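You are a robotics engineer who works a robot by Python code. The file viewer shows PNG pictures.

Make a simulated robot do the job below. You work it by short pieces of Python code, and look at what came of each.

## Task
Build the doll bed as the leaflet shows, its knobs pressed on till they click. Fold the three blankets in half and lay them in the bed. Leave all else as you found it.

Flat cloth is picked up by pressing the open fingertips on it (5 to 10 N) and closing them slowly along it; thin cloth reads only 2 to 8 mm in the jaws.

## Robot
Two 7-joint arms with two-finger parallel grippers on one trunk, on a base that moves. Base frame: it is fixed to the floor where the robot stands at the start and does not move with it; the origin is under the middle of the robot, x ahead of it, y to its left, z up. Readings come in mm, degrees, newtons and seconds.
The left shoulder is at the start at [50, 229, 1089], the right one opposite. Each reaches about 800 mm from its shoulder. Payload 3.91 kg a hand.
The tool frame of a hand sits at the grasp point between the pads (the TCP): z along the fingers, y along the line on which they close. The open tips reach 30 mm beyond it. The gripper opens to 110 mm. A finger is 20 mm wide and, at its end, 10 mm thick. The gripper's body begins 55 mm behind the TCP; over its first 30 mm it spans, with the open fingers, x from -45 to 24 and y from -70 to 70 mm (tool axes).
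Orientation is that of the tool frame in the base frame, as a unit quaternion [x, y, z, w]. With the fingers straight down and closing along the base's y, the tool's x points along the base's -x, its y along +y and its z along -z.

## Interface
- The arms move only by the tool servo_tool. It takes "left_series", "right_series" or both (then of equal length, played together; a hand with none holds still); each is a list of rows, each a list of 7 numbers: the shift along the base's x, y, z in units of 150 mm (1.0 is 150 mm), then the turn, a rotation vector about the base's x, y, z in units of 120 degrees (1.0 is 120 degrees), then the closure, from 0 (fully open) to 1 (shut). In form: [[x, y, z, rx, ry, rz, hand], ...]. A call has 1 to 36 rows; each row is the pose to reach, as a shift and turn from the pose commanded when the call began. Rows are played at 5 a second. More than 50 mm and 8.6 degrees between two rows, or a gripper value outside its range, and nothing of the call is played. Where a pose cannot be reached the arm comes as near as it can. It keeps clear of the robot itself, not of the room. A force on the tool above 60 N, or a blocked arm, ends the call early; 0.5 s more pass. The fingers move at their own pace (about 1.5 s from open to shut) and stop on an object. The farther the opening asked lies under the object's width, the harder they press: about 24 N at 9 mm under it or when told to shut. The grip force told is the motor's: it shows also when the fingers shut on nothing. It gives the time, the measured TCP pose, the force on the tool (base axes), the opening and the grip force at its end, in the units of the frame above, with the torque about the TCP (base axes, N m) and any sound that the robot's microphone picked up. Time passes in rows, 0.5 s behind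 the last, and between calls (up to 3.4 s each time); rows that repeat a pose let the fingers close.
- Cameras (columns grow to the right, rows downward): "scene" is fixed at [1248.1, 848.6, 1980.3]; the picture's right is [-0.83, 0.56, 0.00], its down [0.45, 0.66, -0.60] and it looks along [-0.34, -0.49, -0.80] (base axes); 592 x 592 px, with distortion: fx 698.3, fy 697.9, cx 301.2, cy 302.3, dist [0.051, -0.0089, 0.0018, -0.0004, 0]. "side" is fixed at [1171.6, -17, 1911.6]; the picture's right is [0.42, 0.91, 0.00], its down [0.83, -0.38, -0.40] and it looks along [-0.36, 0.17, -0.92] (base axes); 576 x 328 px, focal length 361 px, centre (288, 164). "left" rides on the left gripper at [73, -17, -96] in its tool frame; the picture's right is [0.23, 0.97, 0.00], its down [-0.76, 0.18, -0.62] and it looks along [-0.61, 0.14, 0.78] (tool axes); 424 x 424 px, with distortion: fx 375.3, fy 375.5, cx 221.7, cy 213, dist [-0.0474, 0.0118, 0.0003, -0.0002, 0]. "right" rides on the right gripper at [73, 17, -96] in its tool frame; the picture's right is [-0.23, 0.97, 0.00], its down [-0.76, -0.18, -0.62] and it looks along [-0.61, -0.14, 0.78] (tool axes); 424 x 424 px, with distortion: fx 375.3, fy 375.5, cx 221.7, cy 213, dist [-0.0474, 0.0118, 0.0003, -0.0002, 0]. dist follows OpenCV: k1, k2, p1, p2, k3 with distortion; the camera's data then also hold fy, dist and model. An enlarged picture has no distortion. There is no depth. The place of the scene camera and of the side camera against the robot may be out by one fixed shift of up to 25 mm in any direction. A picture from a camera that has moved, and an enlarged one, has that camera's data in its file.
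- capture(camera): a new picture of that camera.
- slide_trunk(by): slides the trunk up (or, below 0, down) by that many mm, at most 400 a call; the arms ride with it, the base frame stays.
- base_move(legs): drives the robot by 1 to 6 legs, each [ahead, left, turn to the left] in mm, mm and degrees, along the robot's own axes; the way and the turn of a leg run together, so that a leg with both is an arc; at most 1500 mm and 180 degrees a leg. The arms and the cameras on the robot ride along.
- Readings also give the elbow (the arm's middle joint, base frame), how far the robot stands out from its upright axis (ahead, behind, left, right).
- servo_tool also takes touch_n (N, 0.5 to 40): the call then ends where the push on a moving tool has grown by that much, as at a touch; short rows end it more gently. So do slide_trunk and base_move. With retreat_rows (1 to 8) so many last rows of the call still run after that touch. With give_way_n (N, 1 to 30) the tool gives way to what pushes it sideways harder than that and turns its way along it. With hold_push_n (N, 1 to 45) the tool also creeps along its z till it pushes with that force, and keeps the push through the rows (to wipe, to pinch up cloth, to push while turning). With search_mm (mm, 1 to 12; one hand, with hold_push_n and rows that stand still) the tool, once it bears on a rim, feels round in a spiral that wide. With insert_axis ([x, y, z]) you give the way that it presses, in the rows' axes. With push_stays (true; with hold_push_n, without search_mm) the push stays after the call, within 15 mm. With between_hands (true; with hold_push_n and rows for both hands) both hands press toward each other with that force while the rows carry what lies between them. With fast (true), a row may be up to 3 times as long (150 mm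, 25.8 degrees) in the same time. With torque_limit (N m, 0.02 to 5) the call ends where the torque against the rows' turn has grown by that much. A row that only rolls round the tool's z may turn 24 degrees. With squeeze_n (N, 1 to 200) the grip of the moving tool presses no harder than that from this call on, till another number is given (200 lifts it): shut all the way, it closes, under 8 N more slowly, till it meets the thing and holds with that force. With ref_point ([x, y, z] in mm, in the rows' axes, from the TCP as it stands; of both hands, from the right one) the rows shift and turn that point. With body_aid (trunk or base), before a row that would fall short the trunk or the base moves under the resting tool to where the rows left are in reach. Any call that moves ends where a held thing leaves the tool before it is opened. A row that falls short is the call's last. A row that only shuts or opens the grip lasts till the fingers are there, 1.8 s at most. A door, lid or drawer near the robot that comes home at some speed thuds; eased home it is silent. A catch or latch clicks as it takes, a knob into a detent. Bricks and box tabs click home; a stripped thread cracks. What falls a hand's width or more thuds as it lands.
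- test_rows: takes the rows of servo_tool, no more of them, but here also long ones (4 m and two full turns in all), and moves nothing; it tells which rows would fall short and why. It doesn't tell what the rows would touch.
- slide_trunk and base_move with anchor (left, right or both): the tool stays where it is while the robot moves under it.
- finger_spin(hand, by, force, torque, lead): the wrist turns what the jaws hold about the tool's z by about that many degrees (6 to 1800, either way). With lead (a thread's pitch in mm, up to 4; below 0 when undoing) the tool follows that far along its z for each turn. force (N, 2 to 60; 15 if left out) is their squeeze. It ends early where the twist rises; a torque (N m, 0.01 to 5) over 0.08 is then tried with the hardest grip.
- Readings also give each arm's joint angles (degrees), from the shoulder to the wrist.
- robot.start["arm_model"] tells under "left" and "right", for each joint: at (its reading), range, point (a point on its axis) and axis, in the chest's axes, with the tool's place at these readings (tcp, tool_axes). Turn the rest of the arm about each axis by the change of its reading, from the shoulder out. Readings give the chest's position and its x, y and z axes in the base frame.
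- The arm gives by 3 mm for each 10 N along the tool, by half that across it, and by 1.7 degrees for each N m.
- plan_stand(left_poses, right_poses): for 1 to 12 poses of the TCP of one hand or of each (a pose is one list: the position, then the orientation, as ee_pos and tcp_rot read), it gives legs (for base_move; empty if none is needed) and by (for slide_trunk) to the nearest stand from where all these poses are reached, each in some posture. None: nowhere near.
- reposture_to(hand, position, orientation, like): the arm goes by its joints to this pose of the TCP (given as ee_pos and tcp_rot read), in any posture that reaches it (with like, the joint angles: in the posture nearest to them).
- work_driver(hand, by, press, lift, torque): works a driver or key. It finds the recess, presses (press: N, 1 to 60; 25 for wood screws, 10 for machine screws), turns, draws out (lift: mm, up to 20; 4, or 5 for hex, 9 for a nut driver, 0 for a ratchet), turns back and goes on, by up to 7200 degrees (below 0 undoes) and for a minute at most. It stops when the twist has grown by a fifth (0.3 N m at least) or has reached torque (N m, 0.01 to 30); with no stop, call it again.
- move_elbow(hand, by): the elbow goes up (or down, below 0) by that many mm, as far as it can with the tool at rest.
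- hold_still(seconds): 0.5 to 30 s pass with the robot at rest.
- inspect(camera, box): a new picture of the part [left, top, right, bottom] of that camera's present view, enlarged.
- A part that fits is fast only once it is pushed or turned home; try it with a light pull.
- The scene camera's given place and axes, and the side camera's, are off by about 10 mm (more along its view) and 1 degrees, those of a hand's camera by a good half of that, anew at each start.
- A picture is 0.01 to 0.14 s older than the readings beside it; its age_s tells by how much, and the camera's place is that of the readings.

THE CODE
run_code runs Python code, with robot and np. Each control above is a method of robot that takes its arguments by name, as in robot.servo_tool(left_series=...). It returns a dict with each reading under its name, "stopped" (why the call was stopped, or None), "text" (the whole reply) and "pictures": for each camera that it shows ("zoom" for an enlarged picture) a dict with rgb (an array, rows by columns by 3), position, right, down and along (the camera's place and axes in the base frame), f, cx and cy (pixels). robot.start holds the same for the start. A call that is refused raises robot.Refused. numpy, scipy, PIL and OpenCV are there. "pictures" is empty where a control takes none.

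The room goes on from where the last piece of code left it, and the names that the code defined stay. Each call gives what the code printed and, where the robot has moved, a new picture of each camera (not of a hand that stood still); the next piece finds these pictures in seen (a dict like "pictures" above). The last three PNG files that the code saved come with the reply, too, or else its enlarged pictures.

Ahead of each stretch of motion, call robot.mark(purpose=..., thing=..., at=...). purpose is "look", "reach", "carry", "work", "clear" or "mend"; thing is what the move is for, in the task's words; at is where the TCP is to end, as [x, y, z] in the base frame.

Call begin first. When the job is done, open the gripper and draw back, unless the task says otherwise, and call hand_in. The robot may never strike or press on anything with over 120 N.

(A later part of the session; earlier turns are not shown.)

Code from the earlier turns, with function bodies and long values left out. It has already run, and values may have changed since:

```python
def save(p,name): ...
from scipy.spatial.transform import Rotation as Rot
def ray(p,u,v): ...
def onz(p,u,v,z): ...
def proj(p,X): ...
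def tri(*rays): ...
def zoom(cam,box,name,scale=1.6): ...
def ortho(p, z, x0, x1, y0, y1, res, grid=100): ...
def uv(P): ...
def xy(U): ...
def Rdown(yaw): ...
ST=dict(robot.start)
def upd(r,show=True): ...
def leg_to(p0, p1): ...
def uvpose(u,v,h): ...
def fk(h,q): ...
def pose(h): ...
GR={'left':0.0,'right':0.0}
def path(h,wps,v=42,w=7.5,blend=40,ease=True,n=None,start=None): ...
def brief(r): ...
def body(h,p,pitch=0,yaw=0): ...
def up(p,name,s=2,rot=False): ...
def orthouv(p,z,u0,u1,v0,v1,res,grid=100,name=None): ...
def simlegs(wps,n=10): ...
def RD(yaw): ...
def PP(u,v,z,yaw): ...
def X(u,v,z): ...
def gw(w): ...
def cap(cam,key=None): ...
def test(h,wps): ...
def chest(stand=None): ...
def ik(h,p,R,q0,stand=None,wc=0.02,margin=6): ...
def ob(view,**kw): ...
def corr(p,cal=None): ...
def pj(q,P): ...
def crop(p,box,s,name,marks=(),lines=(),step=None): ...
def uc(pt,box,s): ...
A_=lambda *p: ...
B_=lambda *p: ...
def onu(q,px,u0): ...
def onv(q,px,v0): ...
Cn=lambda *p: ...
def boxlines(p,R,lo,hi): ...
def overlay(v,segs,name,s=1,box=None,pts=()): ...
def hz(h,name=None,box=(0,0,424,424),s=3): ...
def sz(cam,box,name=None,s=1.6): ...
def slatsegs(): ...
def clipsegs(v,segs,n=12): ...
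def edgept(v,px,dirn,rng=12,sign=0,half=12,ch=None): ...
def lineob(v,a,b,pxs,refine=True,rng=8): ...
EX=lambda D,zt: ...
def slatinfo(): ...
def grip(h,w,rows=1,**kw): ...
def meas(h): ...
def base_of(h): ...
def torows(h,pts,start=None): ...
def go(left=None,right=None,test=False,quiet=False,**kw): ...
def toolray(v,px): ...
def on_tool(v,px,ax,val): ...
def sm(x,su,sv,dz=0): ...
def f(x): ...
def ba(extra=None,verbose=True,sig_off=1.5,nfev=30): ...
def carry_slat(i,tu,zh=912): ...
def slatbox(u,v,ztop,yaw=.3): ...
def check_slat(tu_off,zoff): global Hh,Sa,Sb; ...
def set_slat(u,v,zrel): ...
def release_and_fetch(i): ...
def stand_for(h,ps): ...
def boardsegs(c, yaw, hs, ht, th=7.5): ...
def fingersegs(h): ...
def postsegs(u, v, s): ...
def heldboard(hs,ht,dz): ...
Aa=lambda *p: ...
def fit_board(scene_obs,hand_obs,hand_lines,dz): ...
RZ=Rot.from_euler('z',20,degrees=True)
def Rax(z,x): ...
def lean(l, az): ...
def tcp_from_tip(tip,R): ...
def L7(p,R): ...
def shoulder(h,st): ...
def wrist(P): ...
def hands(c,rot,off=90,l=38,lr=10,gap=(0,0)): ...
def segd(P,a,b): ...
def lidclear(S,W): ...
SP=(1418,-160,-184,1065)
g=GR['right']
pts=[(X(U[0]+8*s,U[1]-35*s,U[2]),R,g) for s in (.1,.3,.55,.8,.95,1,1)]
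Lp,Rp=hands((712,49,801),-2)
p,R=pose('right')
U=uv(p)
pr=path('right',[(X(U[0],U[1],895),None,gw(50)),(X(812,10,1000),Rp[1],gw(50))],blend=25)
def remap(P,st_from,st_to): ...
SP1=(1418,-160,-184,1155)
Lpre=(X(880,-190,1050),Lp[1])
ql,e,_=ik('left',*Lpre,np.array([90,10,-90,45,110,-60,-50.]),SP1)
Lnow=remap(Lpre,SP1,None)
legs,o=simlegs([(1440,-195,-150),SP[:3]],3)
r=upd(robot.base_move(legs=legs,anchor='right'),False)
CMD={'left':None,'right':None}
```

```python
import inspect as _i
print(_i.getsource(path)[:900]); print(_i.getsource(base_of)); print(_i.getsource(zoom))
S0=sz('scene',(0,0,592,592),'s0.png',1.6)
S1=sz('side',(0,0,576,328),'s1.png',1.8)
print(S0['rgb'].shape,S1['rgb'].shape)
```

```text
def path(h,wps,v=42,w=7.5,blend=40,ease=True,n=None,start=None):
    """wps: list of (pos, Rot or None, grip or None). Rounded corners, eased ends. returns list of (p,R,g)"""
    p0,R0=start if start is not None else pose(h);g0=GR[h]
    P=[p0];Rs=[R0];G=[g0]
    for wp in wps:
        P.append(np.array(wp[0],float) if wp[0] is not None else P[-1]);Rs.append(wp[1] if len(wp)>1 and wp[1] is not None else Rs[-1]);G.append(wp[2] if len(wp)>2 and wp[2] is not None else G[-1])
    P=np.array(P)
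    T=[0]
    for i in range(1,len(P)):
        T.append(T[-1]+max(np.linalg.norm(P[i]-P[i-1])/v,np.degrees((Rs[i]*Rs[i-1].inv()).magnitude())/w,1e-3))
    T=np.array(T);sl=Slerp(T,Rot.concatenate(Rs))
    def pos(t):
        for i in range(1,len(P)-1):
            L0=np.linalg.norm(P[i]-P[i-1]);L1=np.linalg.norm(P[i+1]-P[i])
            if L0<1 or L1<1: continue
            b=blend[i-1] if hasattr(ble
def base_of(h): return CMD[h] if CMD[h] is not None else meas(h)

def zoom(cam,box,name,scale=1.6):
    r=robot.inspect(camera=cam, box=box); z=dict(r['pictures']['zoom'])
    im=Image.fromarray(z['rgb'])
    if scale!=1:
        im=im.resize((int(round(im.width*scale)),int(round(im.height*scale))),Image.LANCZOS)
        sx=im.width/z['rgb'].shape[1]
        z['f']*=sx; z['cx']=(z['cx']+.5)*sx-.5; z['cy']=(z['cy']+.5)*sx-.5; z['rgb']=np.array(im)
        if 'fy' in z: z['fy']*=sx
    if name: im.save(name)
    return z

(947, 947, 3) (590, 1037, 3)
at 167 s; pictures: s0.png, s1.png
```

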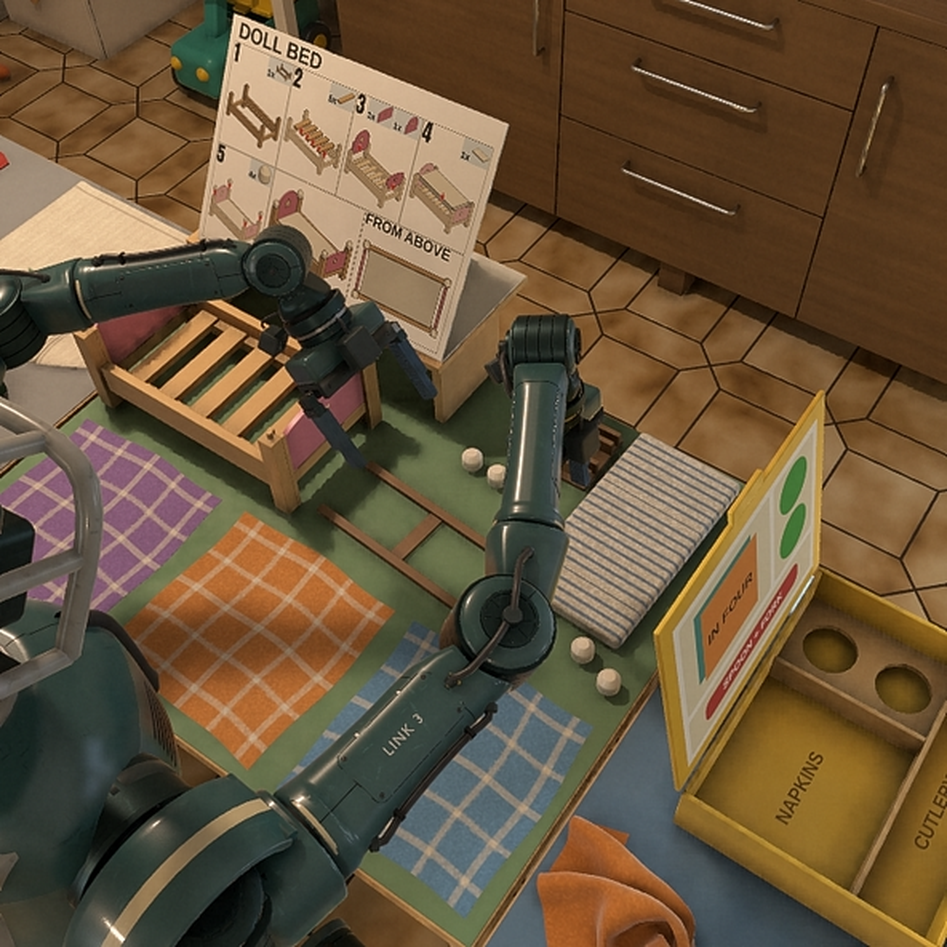

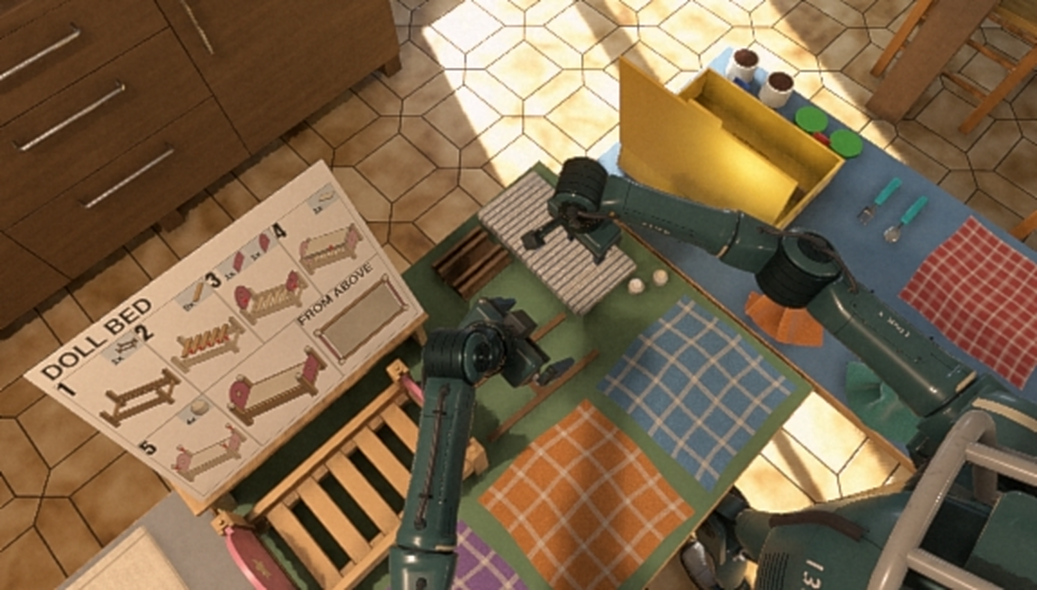

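```python
MY=sz('side',(255,80,375,185),'my.png',1.6)
MS=sz('scene',(330,255,480,420),'ms.png',1.6)
print(MY['rgb'].shape,MS['rgb'].shape)
def mbox(c,yaw,z0=801,z1=823,L=284,W=149):
    R=RZ*Rot.from_euler('z',yaw,degrees=True)
    return boxlines(X(c[0],c[1],0),R,(-L/2,-W/2,z0),(L/2,W/2,z1))
overlay(MY,mbox((712,49),-2),'my.png')
overlay(MS,mbox((712,49),-2),'ms.png')
```

```text
(525, 922, 3) (947, 947, 3)
at 167 s; pictures: my.png, ms.png
```

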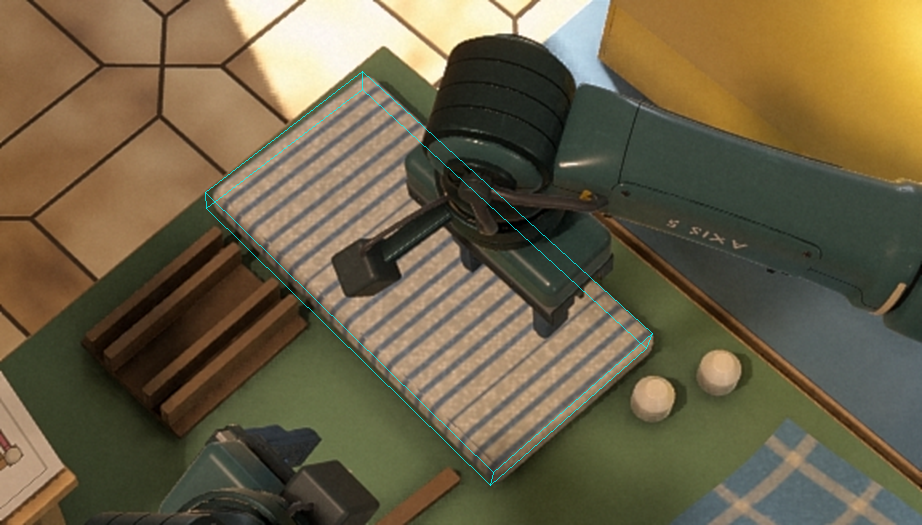

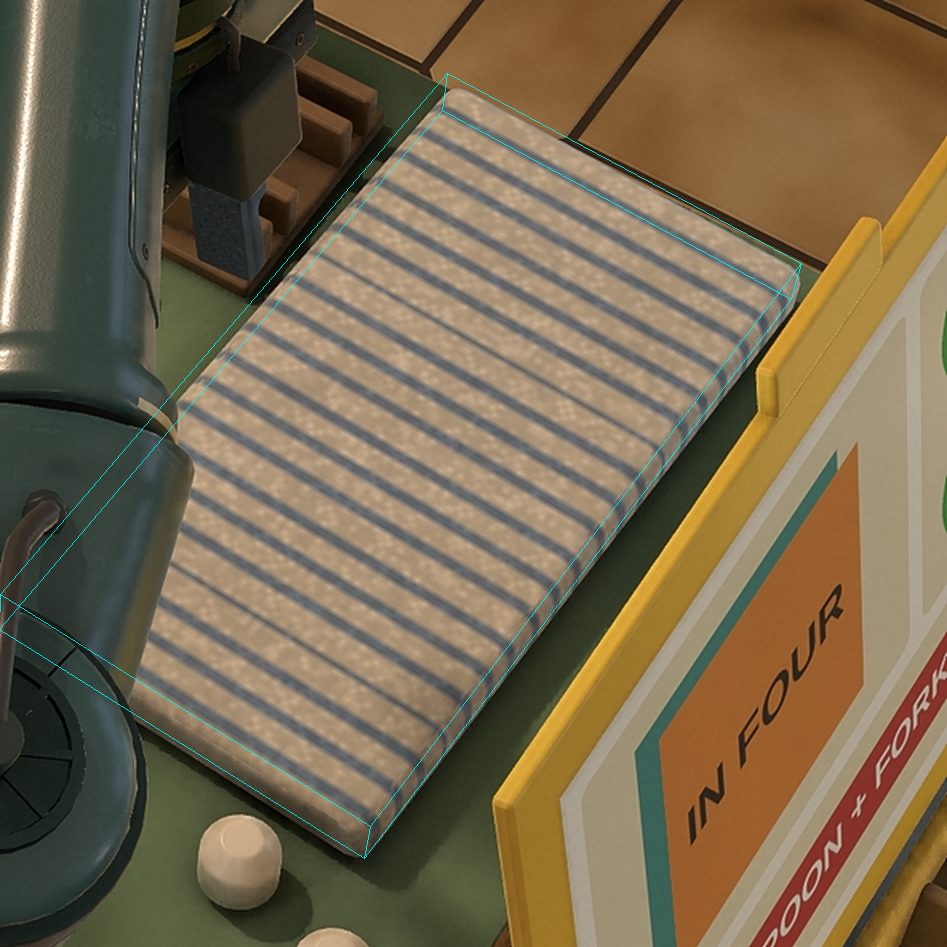

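```python
q=corr(MS)
for nm,p,z in [('far-v top',(452,90),821),('far+v top',(797,268),821),('near+v bottom',(364,857),802),('-v edge a',(400,147),822),('-v edge b',(290,280),822),('-v edge c',(190,395),822),('+v bot a',(760,356),802),('+v bot b',(590,570),802),('+v bot c',(430,776),802),('near bot a',(140,724),802),('near bot b',(330,848),802)]:
    print(nm,uv(onz(q,*p,z)))
q=corr(MY)
for nm,p,z in [('far-v top',(210,192),821),('far+v top',(366,73),821),('-v bot a',(240,240),802),('-v bot b',(350,345),802),('-v bot c',(470,463),802),('near bot a',(510,472),802),('near bot b',(640,359),802),('+v top a',(390,94),822),('+v top b',(630,317),822)]:
    print(nm,uv(onz(q,*p,z)))
MY2=sz('side',(285,135,345,180),'my2.png',1.6)
overlay(MY2,mbox((713,50.5),-2),'my2.png')
```

```text
far-v top [571.9 -15.9 821. ]
far+v top [573.9 127.6 821. ]
near+v bottom [856.6 118.1 802. ]
-v edge a [606.9 -17.7 822. ]
-v edge b [681.6 -19.1 822. ]
-v edge c [744.4 -21.7 822. ]
+v bot a [602.2 130.9 802. ]
+v bot b [716.4 124.9 802. ]
+v bot c [818.  120.6 802. ]
near bot a [855.9  30.1 802. ]
near bot b [860.1 107.2 802. ]
far-v top [568.6 -17.  821. ]
far+v top [574.  130.5 821. ]
-v bot a [602.4 -21.4 802. ]
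-v bot b [714.  -24.2 802. ]
-v bot c [831.  -28.8 802. ]
near bot a [853.8 -14.7 802. ]
near bot b [858.7 108.7 802. ]
+v top a [599.1 129.5 822. ]
+v top b [837.4 117.8 822. ]
at 167 s; pictures: my2.png
```

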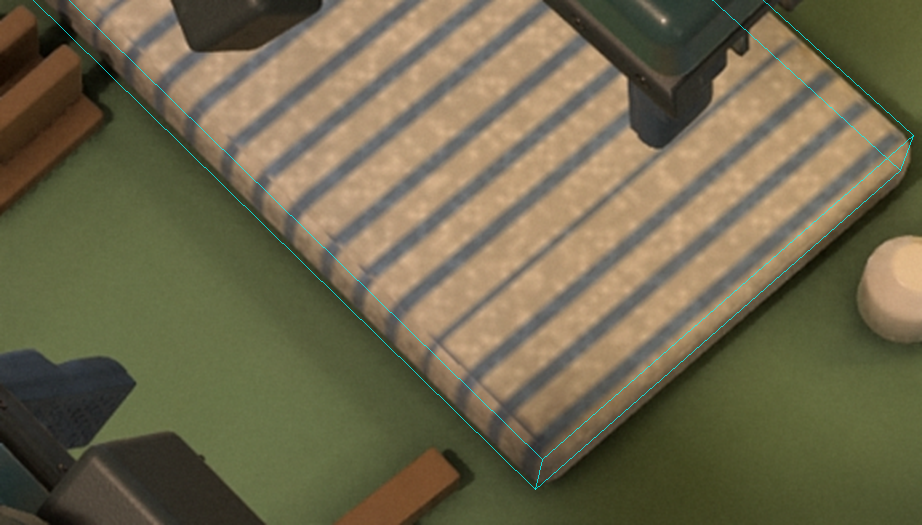

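```python
MC=np.array([713.5,50.7,801.]);MR=-2.4
(pL,RL),(pR,RR)=hands(MC,MR,gap=(8,8))
print(uv(pL),uv(pR))
test('left',[(pL,RL)]);test('right',[(pR,RR)])
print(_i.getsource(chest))
qL=np.array(ST['left_joint angles']);qR=np.array(ST['right_joint angles'])
way=[((713.5,50.7,801),-2.4),((720,38,845),0),((745,0,910),12),((790,-60,965),40),((822,-95,975),66)]
for zc in (1155,1110,1065):
    ql,qr=qL,qR
    print('chest',zc)
    for c,rt in way:
        (a,Ra),(b,Rb)=hands(c,rt)
        try:
            ql,e1,el=ik('left',a,Ra,ql,stand=(1419.1,-160.5,-184.1,zc));qr,e2,er=ik('right',b,Rb,qr,stand=(1419.1,-160.5,-184.1,zc))
            print(c,rt,'L',np.round(ql),round(e1,1),el,'R',np.round(qr),round(e2,1),er)
        except Exception as e: print(e);break
```

```text
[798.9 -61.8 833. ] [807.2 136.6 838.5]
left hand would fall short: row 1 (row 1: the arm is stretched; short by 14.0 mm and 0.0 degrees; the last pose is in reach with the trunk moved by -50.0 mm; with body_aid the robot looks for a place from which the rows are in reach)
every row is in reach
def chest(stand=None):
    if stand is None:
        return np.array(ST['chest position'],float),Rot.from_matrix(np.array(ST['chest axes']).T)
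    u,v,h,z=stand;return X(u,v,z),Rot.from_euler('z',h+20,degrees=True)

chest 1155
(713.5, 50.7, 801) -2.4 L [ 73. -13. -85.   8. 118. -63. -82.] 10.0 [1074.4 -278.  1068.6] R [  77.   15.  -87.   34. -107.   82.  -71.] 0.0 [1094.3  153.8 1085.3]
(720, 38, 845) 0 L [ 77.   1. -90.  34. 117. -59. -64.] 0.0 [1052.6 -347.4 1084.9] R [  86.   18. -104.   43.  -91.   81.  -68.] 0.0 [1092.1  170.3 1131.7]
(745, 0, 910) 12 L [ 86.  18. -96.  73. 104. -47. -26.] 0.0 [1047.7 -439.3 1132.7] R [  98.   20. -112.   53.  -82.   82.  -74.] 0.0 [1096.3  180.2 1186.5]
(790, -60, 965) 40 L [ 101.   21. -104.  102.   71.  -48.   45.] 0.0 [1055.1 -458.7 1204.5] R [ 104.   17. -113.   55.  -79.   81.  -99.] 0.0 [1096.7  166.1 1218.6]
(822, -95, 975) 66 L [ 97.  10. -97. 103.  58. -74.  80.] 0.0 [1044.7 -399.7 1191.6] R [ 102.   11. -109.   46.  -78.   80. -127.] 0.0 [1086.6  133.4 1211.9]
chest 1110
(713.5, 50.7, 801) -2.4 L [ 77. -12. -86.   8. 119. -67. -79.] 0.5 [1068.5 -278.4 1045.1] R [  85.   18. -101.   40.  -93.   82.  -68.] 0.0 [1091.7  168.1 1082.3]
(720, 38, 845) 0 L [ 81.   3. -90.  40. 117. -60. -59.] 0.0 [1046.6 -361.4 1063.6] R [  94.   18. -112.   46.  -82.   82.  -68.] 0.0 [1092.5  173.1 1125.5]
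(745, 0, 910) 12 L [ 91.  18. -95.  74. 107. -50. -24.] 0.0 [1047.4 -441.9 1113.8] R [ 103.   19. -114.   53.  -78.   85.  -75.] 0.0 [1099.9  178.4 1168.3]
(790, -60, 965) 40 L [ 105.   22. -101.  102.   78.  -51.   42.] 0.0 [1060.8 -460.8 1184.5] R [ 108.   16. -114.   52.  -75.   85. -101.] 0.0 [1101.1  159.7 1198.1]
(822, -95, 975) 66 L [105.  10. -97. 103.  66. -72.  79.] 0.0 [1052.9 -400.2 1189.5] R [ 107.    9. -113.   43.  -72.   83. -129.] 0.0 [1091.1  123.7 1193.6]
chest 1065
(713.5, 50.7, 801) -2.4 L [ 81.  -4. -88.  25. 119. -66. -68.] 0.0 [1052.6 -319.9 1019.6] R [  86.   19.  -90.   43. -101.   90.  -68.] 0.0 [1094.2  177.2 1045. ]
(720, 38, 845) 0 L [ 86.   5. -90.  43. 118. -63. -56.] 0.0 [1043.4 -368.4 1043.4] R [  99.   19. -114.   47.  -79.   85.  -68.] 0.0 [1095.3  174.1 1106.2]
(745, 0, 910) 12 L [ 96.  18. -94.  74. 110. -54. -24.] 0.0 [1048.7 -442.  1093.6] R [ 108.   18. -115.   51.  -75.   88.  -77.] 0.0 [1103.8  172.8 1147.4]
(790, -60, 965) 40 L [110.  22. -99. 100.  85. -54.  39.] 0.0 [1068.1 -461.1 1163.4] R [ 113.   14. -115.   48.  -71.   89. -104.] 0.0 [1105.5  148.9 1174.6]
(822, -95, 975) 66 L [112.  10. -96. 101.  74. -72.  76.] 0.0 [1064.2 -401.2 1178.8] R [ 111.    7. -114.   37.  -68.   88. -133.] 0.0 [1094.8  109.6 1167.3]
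at 167 s; pictures: scene, side
```

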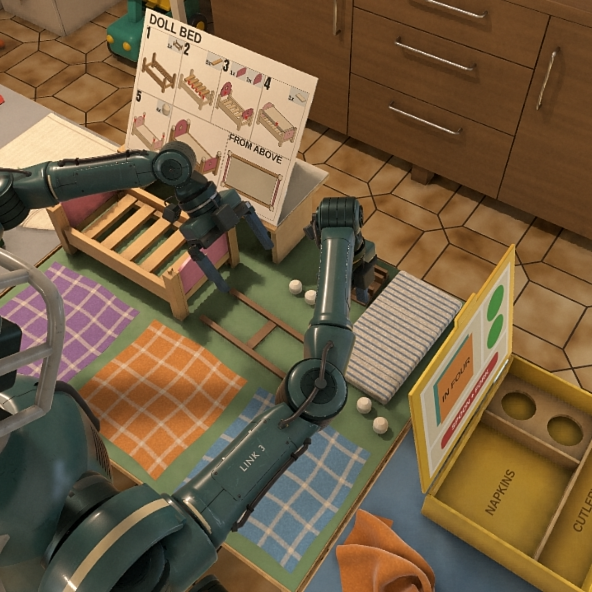

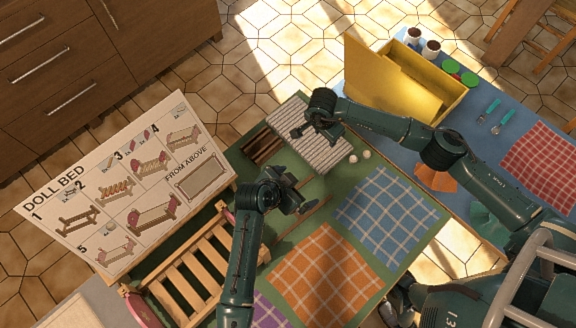

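```python
UP=np.array([0,0,100.])
robot.mark(purpose='reach',thing='mattress',at=[float(x) for x in pR])
CMD['left']=CMD['right']=None
l=path('left',[(pL+UP,RL,1.0)],n=8);r_=path('right',[(pR+UP,RR,gw(49))],n=8)
go(left=l,right=r_,test=True)
go(left=l,right=r_)
MY=sz('side',(245,80,375,195),'my.png',1.6)
MS=sz('scene',(280,200,480,420),'ms.png',1.6)
def shift(segs,d): return [(a+d,b+d) for a,b in segs]
for V,nm in((MY,'my.png'),(MS,'ms.png')): overlay(V,mbox(MC,MR)+fingersegs('left')+fingersegs('right')+shift(fingersegs('left'),-UP)+shift(fingersegs('right'),-UP),nm)
```

```text
8 every row is in reach
t=169.1 stopped=None
 left uv[799.3 -61.9 933. ] zax[0.026, 0.615, -0.788] yax[-0.999, 0.045, 0.002] F[ 0.3 -0.6 -0.1] T[0.01, 0.08, 0.04] w0.0 gf17.4 q[ 80  -2 -80  29 111 -68 -66] elb[1051.9 -331.7 1107. ]
 right uv[807.4 136.9 938.5] zax[0.01, 0.172, -0.985] yax[-0.999, 0.041, -0.002] F[ 0.4 -0.4 -0.1] T[0.04, 0.07, 0.02] w49.0 gf0.0 q[  81   19  -74   42 -115   96  -71] elb[1096.4  176.6 1116. ]
 base uv[1419.1 -160.5] hd -184.1 chest z 1155
 left joints allow a turn about the tool's z of: [100.0, -240.0] | right joints allow a turn about the tool's z of: [250.0, -100.0] | stops so far: 1
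at 169 s; pictures: scene, right, left, side, my.png, ms.png
```

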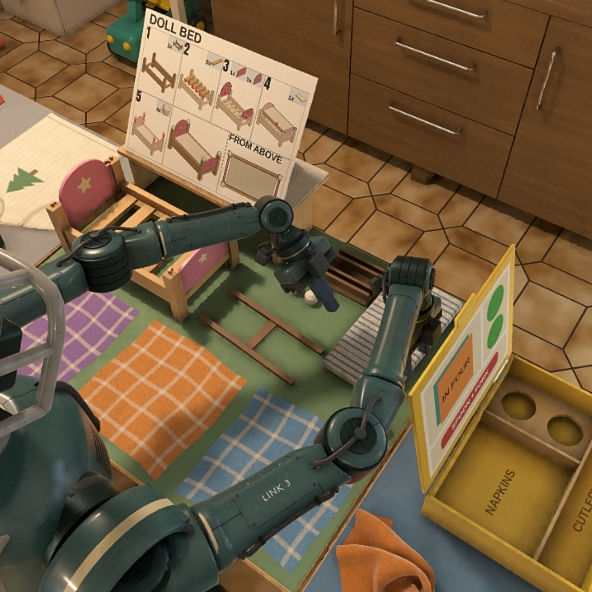

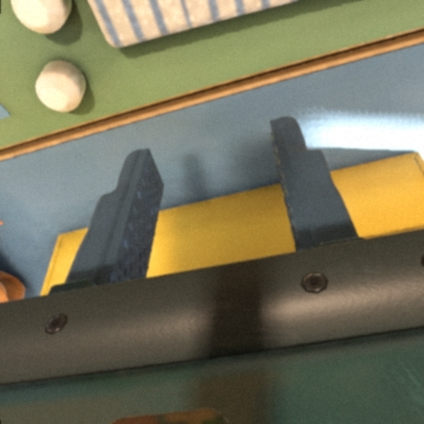

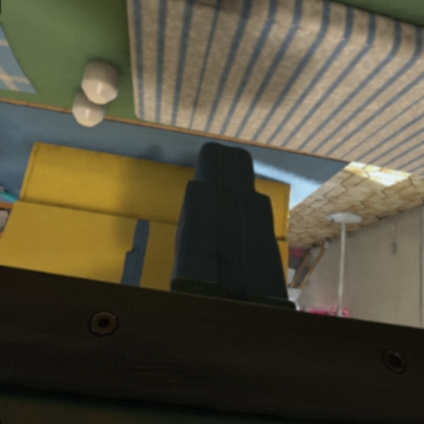

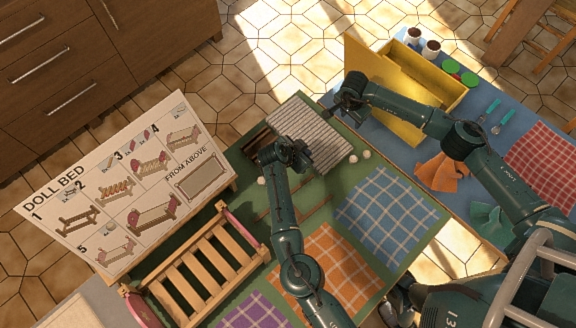

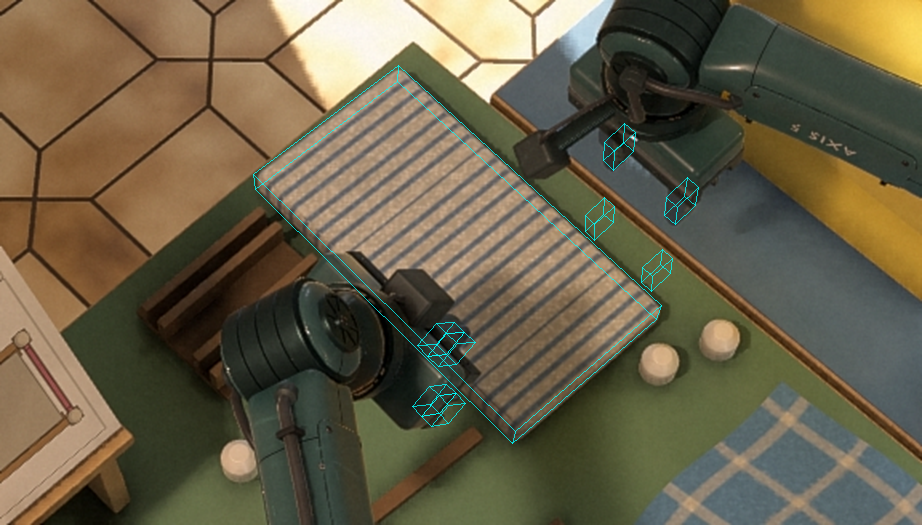

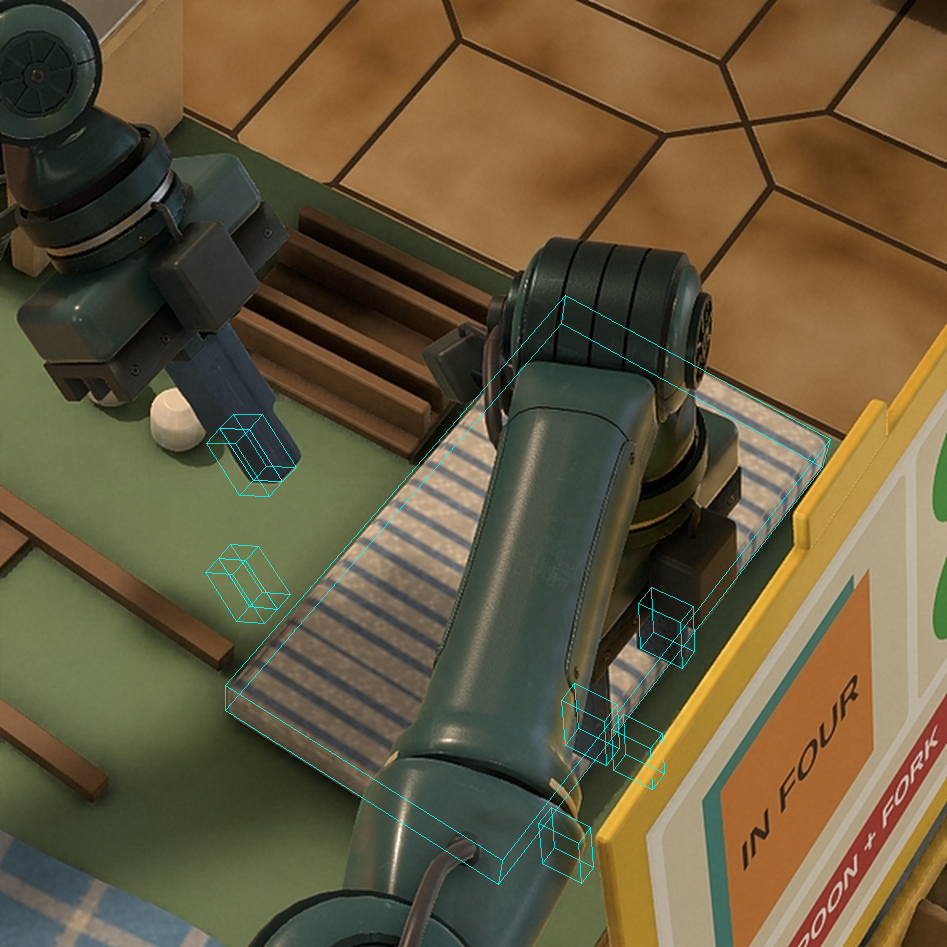

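```python
A1=sz('scene',(300,270,360,330),None,1.4);overlay(A1,fingersegs('left'),'a1.png')
A2=sz('side',(285,135,335,180),None,1.6);overlay(A2,fingersegs('left'),'a2.png')
A3=hz('left',None,(0,0,424,424),2);
def overlay_raw(v,segs,name):
    h,w=v['rgb'].shape[:2];q={k:(np.array(x,float) if k in('position','right','down','along') else x) for k,x in v.items()}
    crop(v,(0,0,w,h),1,name,lines=[pj(q,np.array(sg)) for sg in segs])
overlay_raw(A3,fingersegs('left')+mbox(MC,MR),'a3.png')
```

```text
at 169 s; pictures: a1.png, a2.png, a3.png
```

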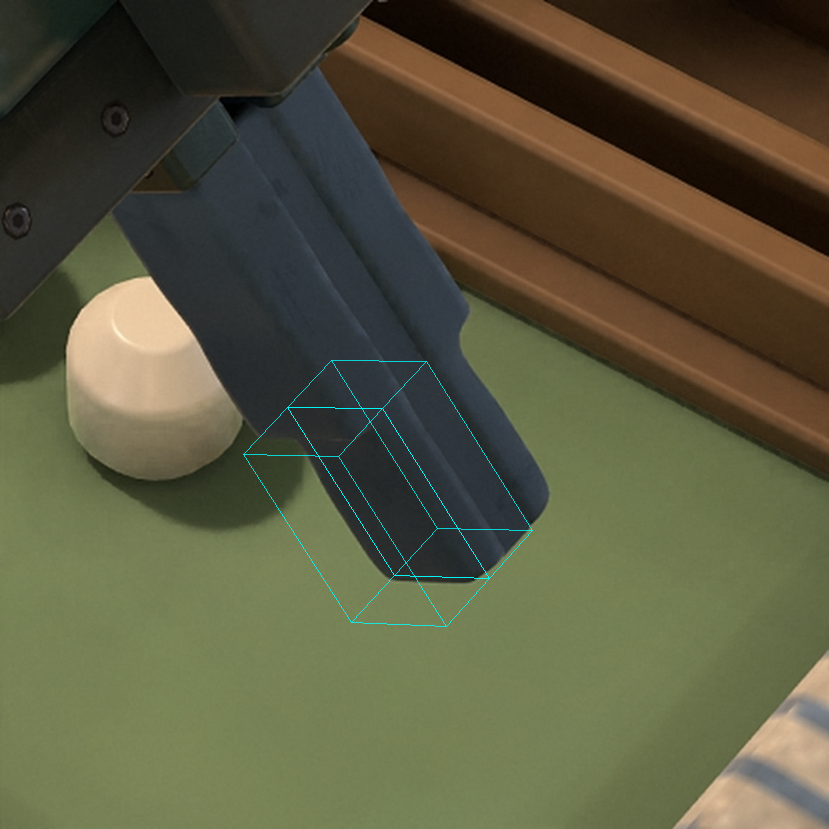

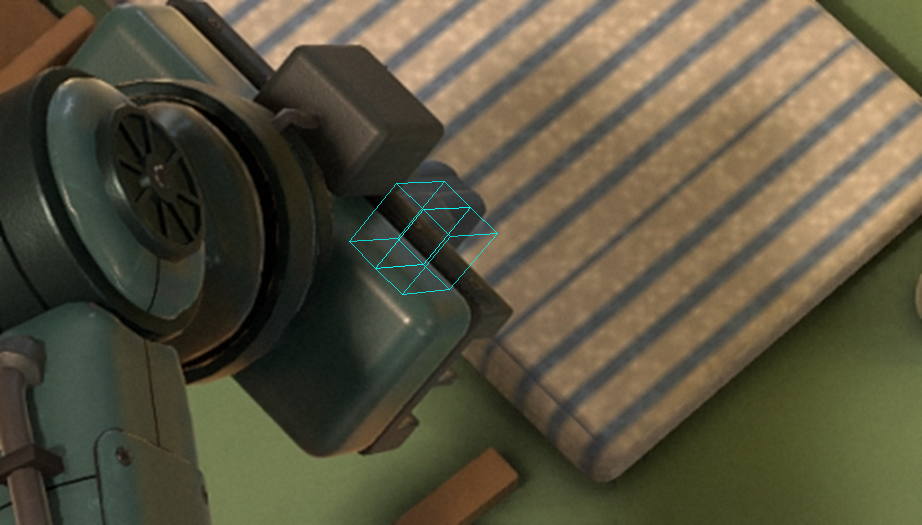

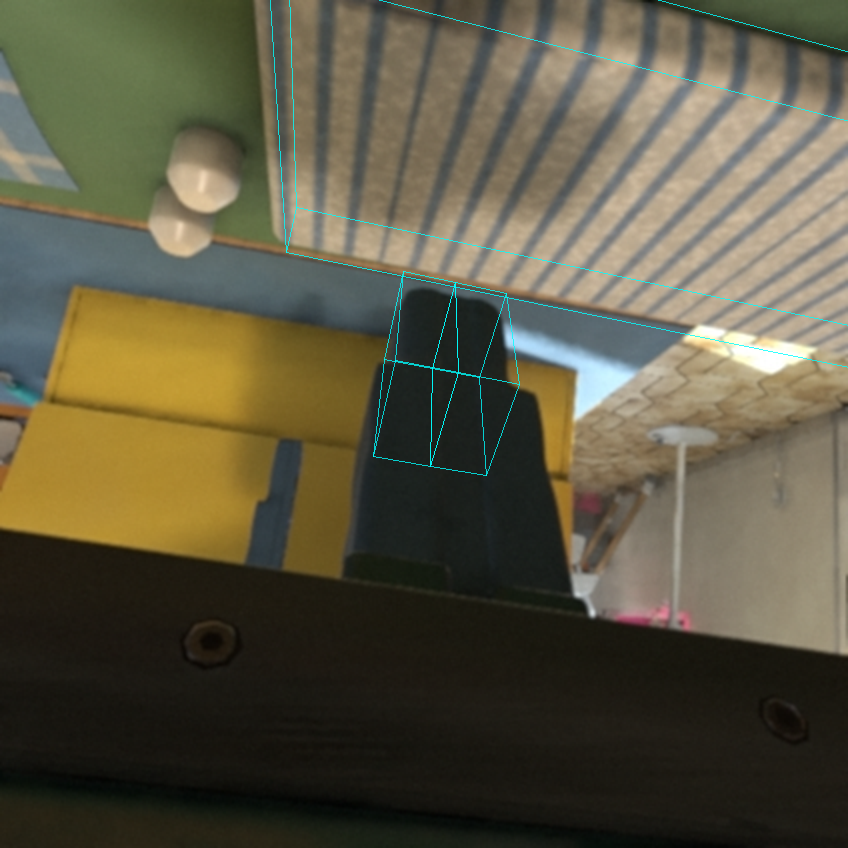

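```python
OFFL=xy((5.2,-0.9,-3.5))
r=robot.slide_trunk(by=-85);upd(r,False);brief(r);CMD['left']=CMD['right']=None
(pL,RL),(pR,RR)=hands(MC,MR,gap=(4,4));pL=pL+OFFL
l=path('left',[(pL,RL,1.0)],n=3);r_=path('right',[(pR,RR,gw(49))],n=3)
go(left=l,right=r_,touch_n=8)
MY=sz('side',(285,105,365,180),None,1.6)
MS=sz('scene',(290,270,450,400),None,1.6)
for V,nm in((MY,'my.png'),(MS,'ms.png')): overlay(V,mbox(MC,MR)+shift(fingersegs('left'),-OFFL)+fingersegs('right'),nm)
HR=hz('right',None,s=2);overlay(HR,mbox(MC,MR)+fingersegs('right'),'hr.png')
```

```text
t=170.7 stopped=None
 left uv[798.6 -62.  848.8] zax[0.024, 0.616, -0.788] yax[-0.999, 0.044, 0.005] F[ 0.1 -0.4 -0.2] T[0.0, 0.04, 0.01] w0.0 gf17.6 q[ 81  -2 -83  28 114 -67 -67] elb[1052.7 -330.1 1024.9]
 right uv[807.  136.4 854. ] zax[0.01, 0.172, -0.985] yax[-0.999, 0.041, -0.002] F[-0.  -0.3 -0.3] T[0.05, 0.01, 0.01] w49.0 gf0.0 q[  81   19  -74   42 -115   96  -71] elb[1096.6  176.6 1030.9]
 base uv[1419.1 -160.5] hd -184.1 chest z 1071
 stops so far: 1
t=172.1 stopped=None
 left uv[804.2 -57.8 828.6] zax[0.032, 0.614, -0.789] yax[-0.999, 0.043, -0.008] F[ 0.5 -0.5 -0.2] T[0.0, 0.09, 0.04] w0.0 gf17.6 q[ 79  -3 -83  28 113 -66 -67] elb[1054.6 -327.7 1015. ]
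 right uv[806.6 133.5 837.9] zax[0.011, 0.173, -0.985] yax[-0.999, 0.042, -0.004] F[ 0.2 -0.1  0. ] T[0.0, 0.01, 0.01] w49.0 gf0.2 q[  80   18  -74   41 -115   95  -70] elb[1096.1  172.4 1024. ]
 base uv[1419.1 -160.5] hd -184.1 chest z 1071
 left joints allow a turn about the tool's z of: [100.0, -240.0] | right joints allow a turn about the tool's z of: [250.0, -100.0] | stops so far: 1
at 172 s; pictures: scene, right, left, side, my.png, ms.png, hr.png
```

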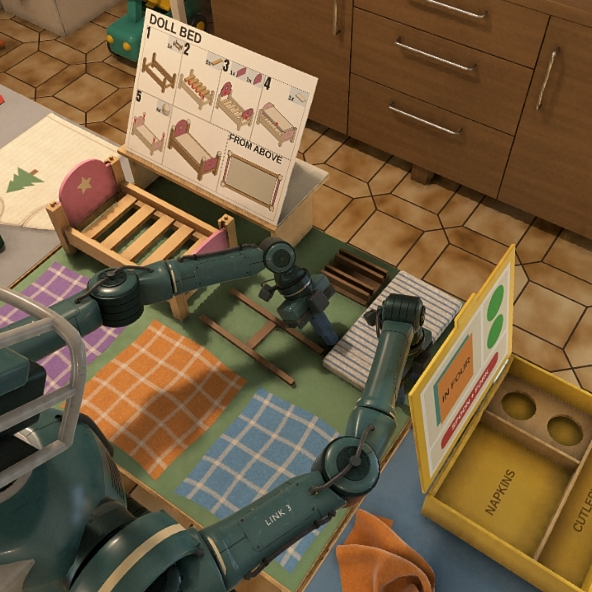

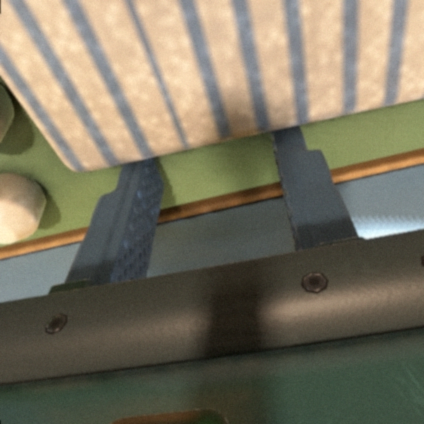

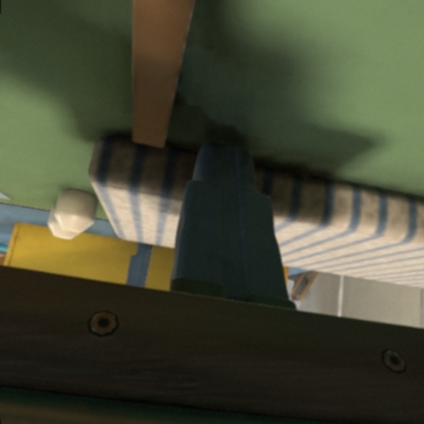

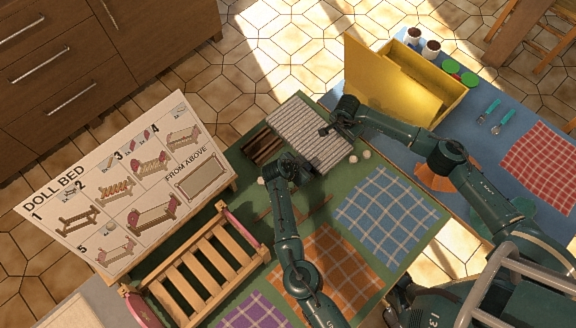

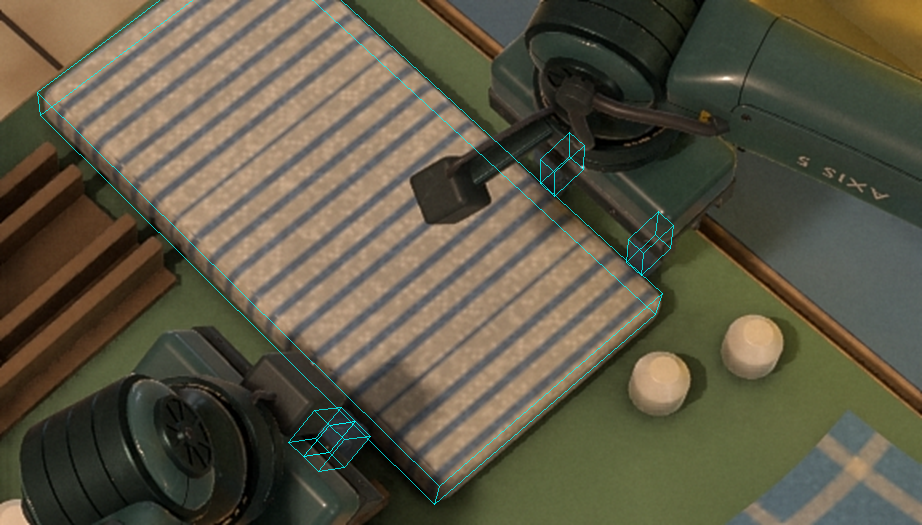

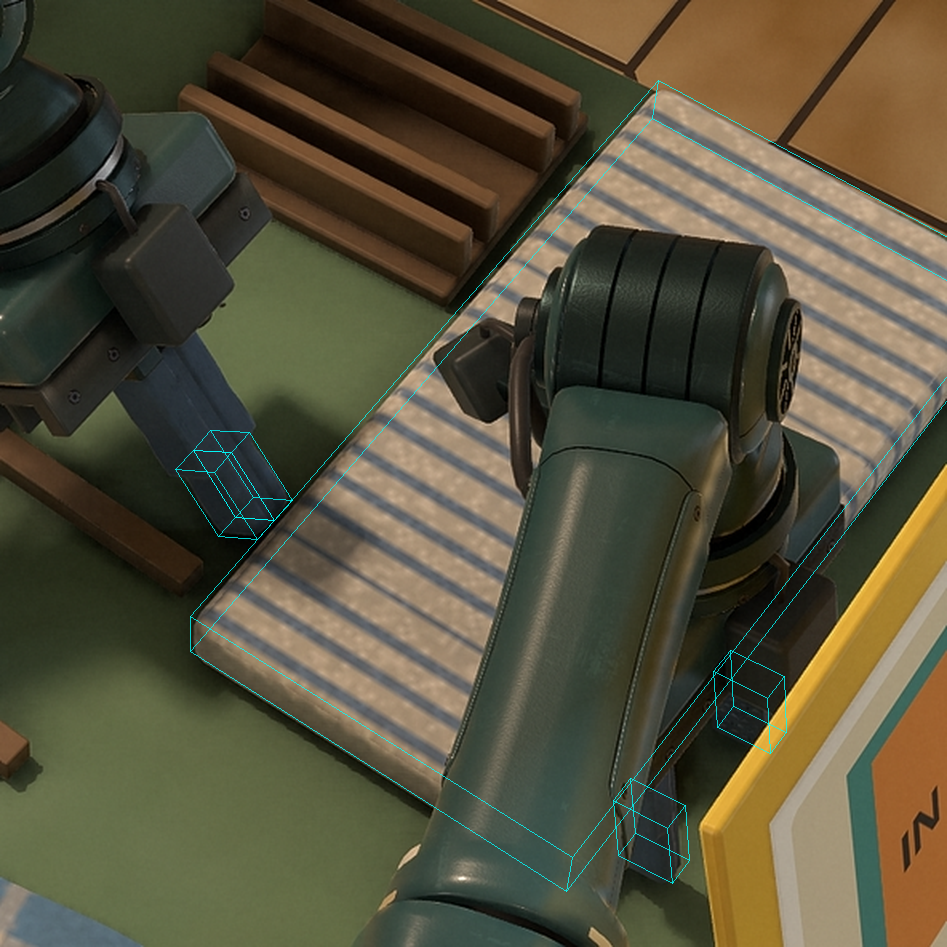

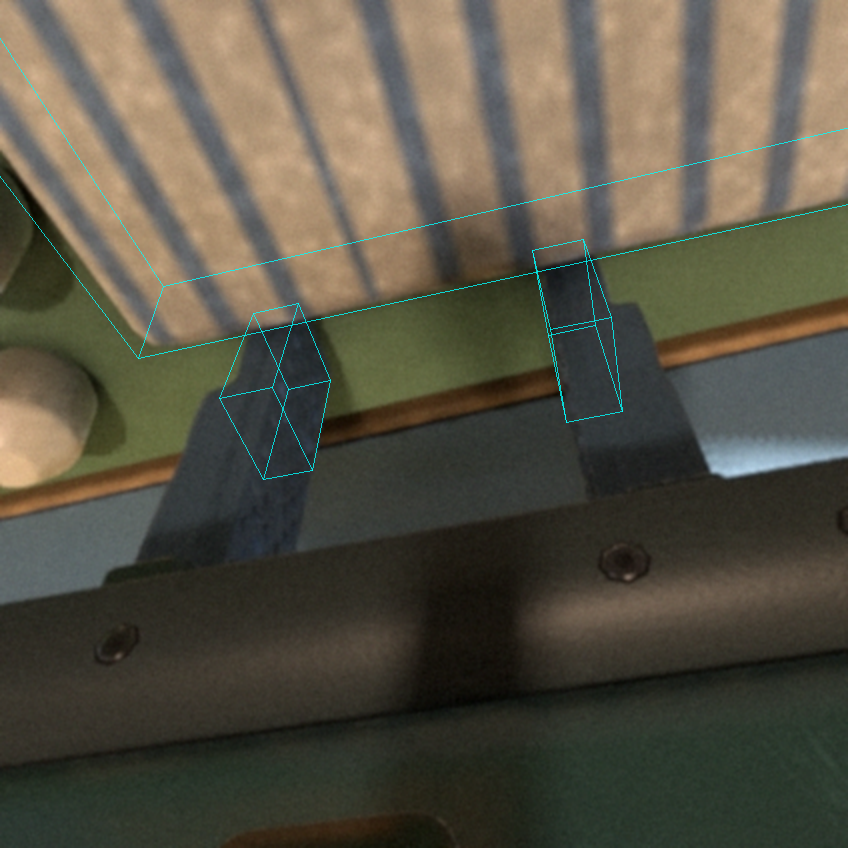

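```python
def Mid(c,rot): return xy(np.array(c,float)+Rot.from_euler('z',rot,degrees=True).apply([90,0,11]))
def carry(pts,M0,rot0,push=10,test=False,**kw):
    rows=[list((np.array(M)-M0)/150)+[0,0,(rt-rot0)/120] for M,rt in pts]
    a=dict(left_series=[[float(x) for x in r+[GR['left']]] for r in rows],right_series=[[float(x) for x in r+[GR['right']]] for r in rows])
    ref=[float(x) for x in M0-pose('right')[0]]
    if test:
        r=robot.test_rows(**a,ref_point=ref);print(r['text']);return r
    r=robot.servo_tool(**a,ref_point=ref,between_hands=True,hold_push_n=push,**kw);upd(r,False);brief(r);CMD['left']=CMD['right']=None;return r
M0=Mid(MC,MR)
pts=[(M0,MR)]*6+[(M0+[0,0,dz],MR) for dz in (5,14,26,36,40)]
try: carry(pts,M0,MR,test=True)
except Exception as e: print(e)
robot.mark(purpose='carry',thing='mattress',at=[float(x) for x in hands((832,-498.5,881),90)[1][0]])
r=carry(pts,M0,MR)
MY=sz('side',(245,80,375,195),None,1.6)
MS=sz('scene',(290,250,470,420),None,1.6)
for V,nm in((MY,'my.png'),(MS,'ms.png')): overlay(V,mbox(MC,MR,841,863)+shift(fingersegs('left'),-OFFL)+fingersegs('right'),nm)
```

```text
every row is in reach
t=174.8 stopped=None
 left uv[804.9 -38.4 869.7] zax[0.028, 0.616, -0.787] yax[-0.999, 0.04, -0.005] F[ 0.5 -0.6 -0.7] T[0.05, 0.12, 0.05] w0.0 gf16.8 q[ 83  -5 -81  27 112 -68 -64] elb[1053.4 -315.2 1034.9]
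 right uv[806.8 112.6 877.1] zax[0.002, 0.169, -0.986] yax[-0.999, 0.045, 0.006] F[-0.1 -0.2  0. ] T[0.03, 0.0, 0.01] w49.0 gf0.0 q[  83   18  -74   44 -114   99  -68] elb[1092.4  168.5 1042.1]
 base uv[1419.1 -160.5] hd -184.1 chest z 1071
 left joints allow a turn about the tool's z of: [110.0, -240.0] | right joints allow a turn about the tool's z of: [250.0, -100.0] | stops so far: 1
at 175 s; pictures: scene, right, left, side, my.png, ms.png
```

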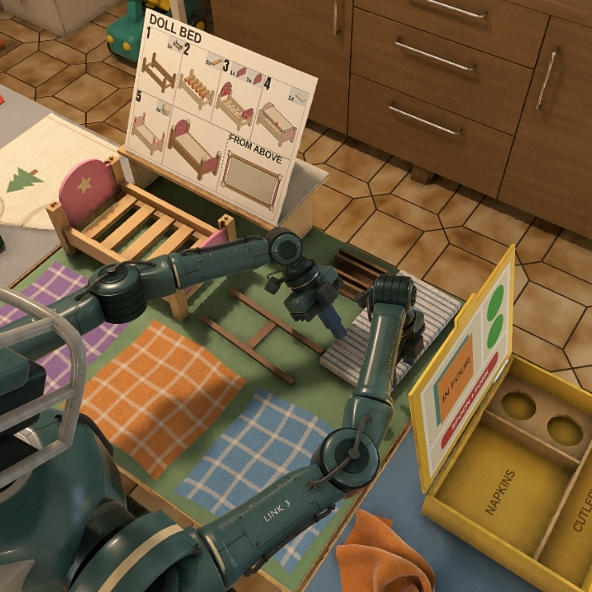

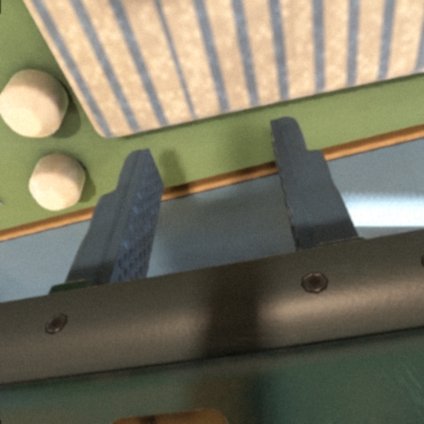

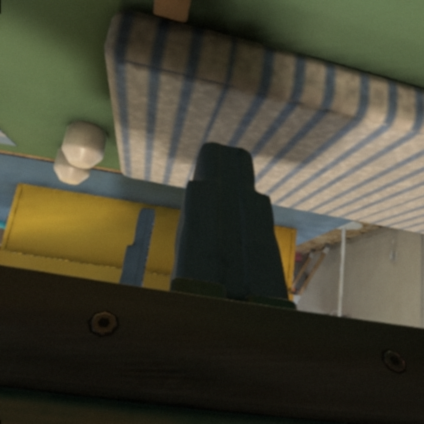

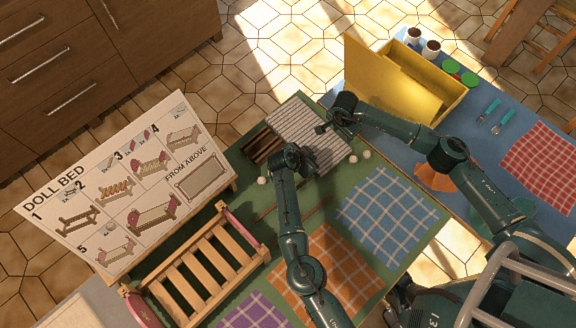

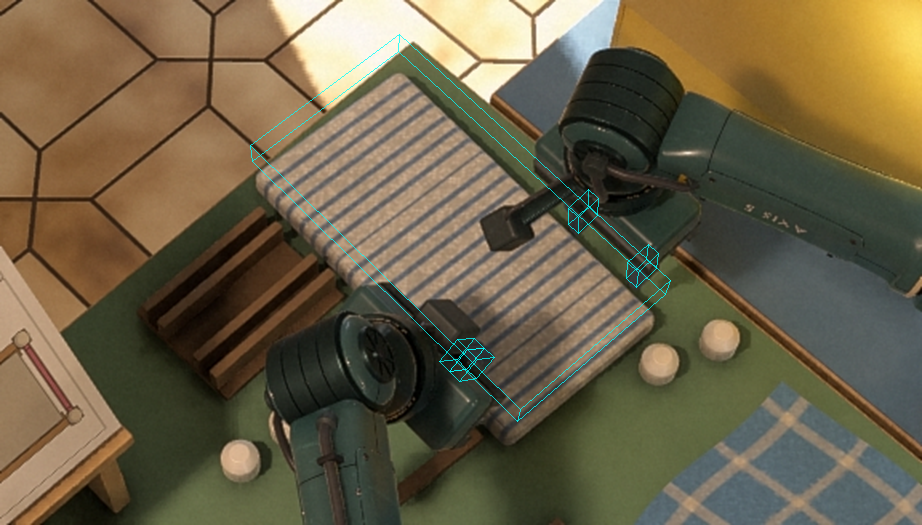

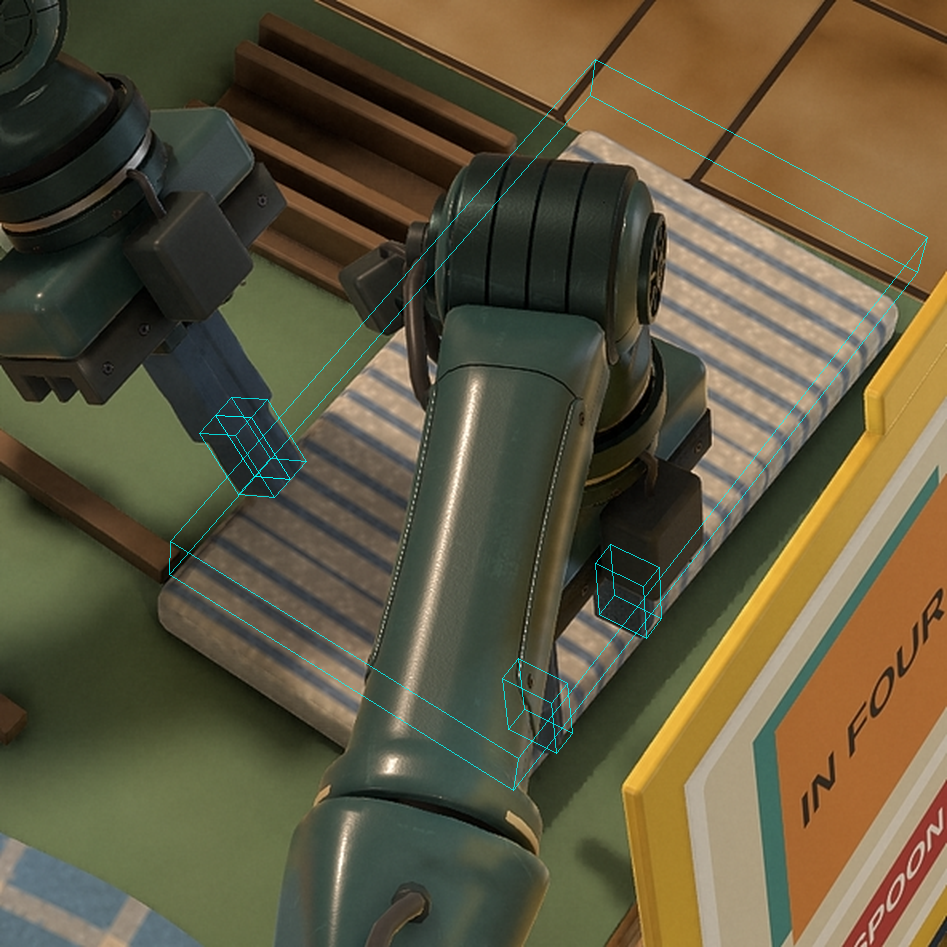

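```python
HL=hz('left','hl.png',(80,0,300,220),2.2)
HR=hz('right',None,s=2);overlay(HR,mbox(MC+[0,-7,0],MR)+fingersegs('right'),'hr.png')
MY=sz('side',(285,125,345,180),None,1.6);overlay(MY,mbox(MC+[0,-7,0],MR),'my.png')
```

```text
at 175 s; pictures: hl.png, hr.png, my.png
```

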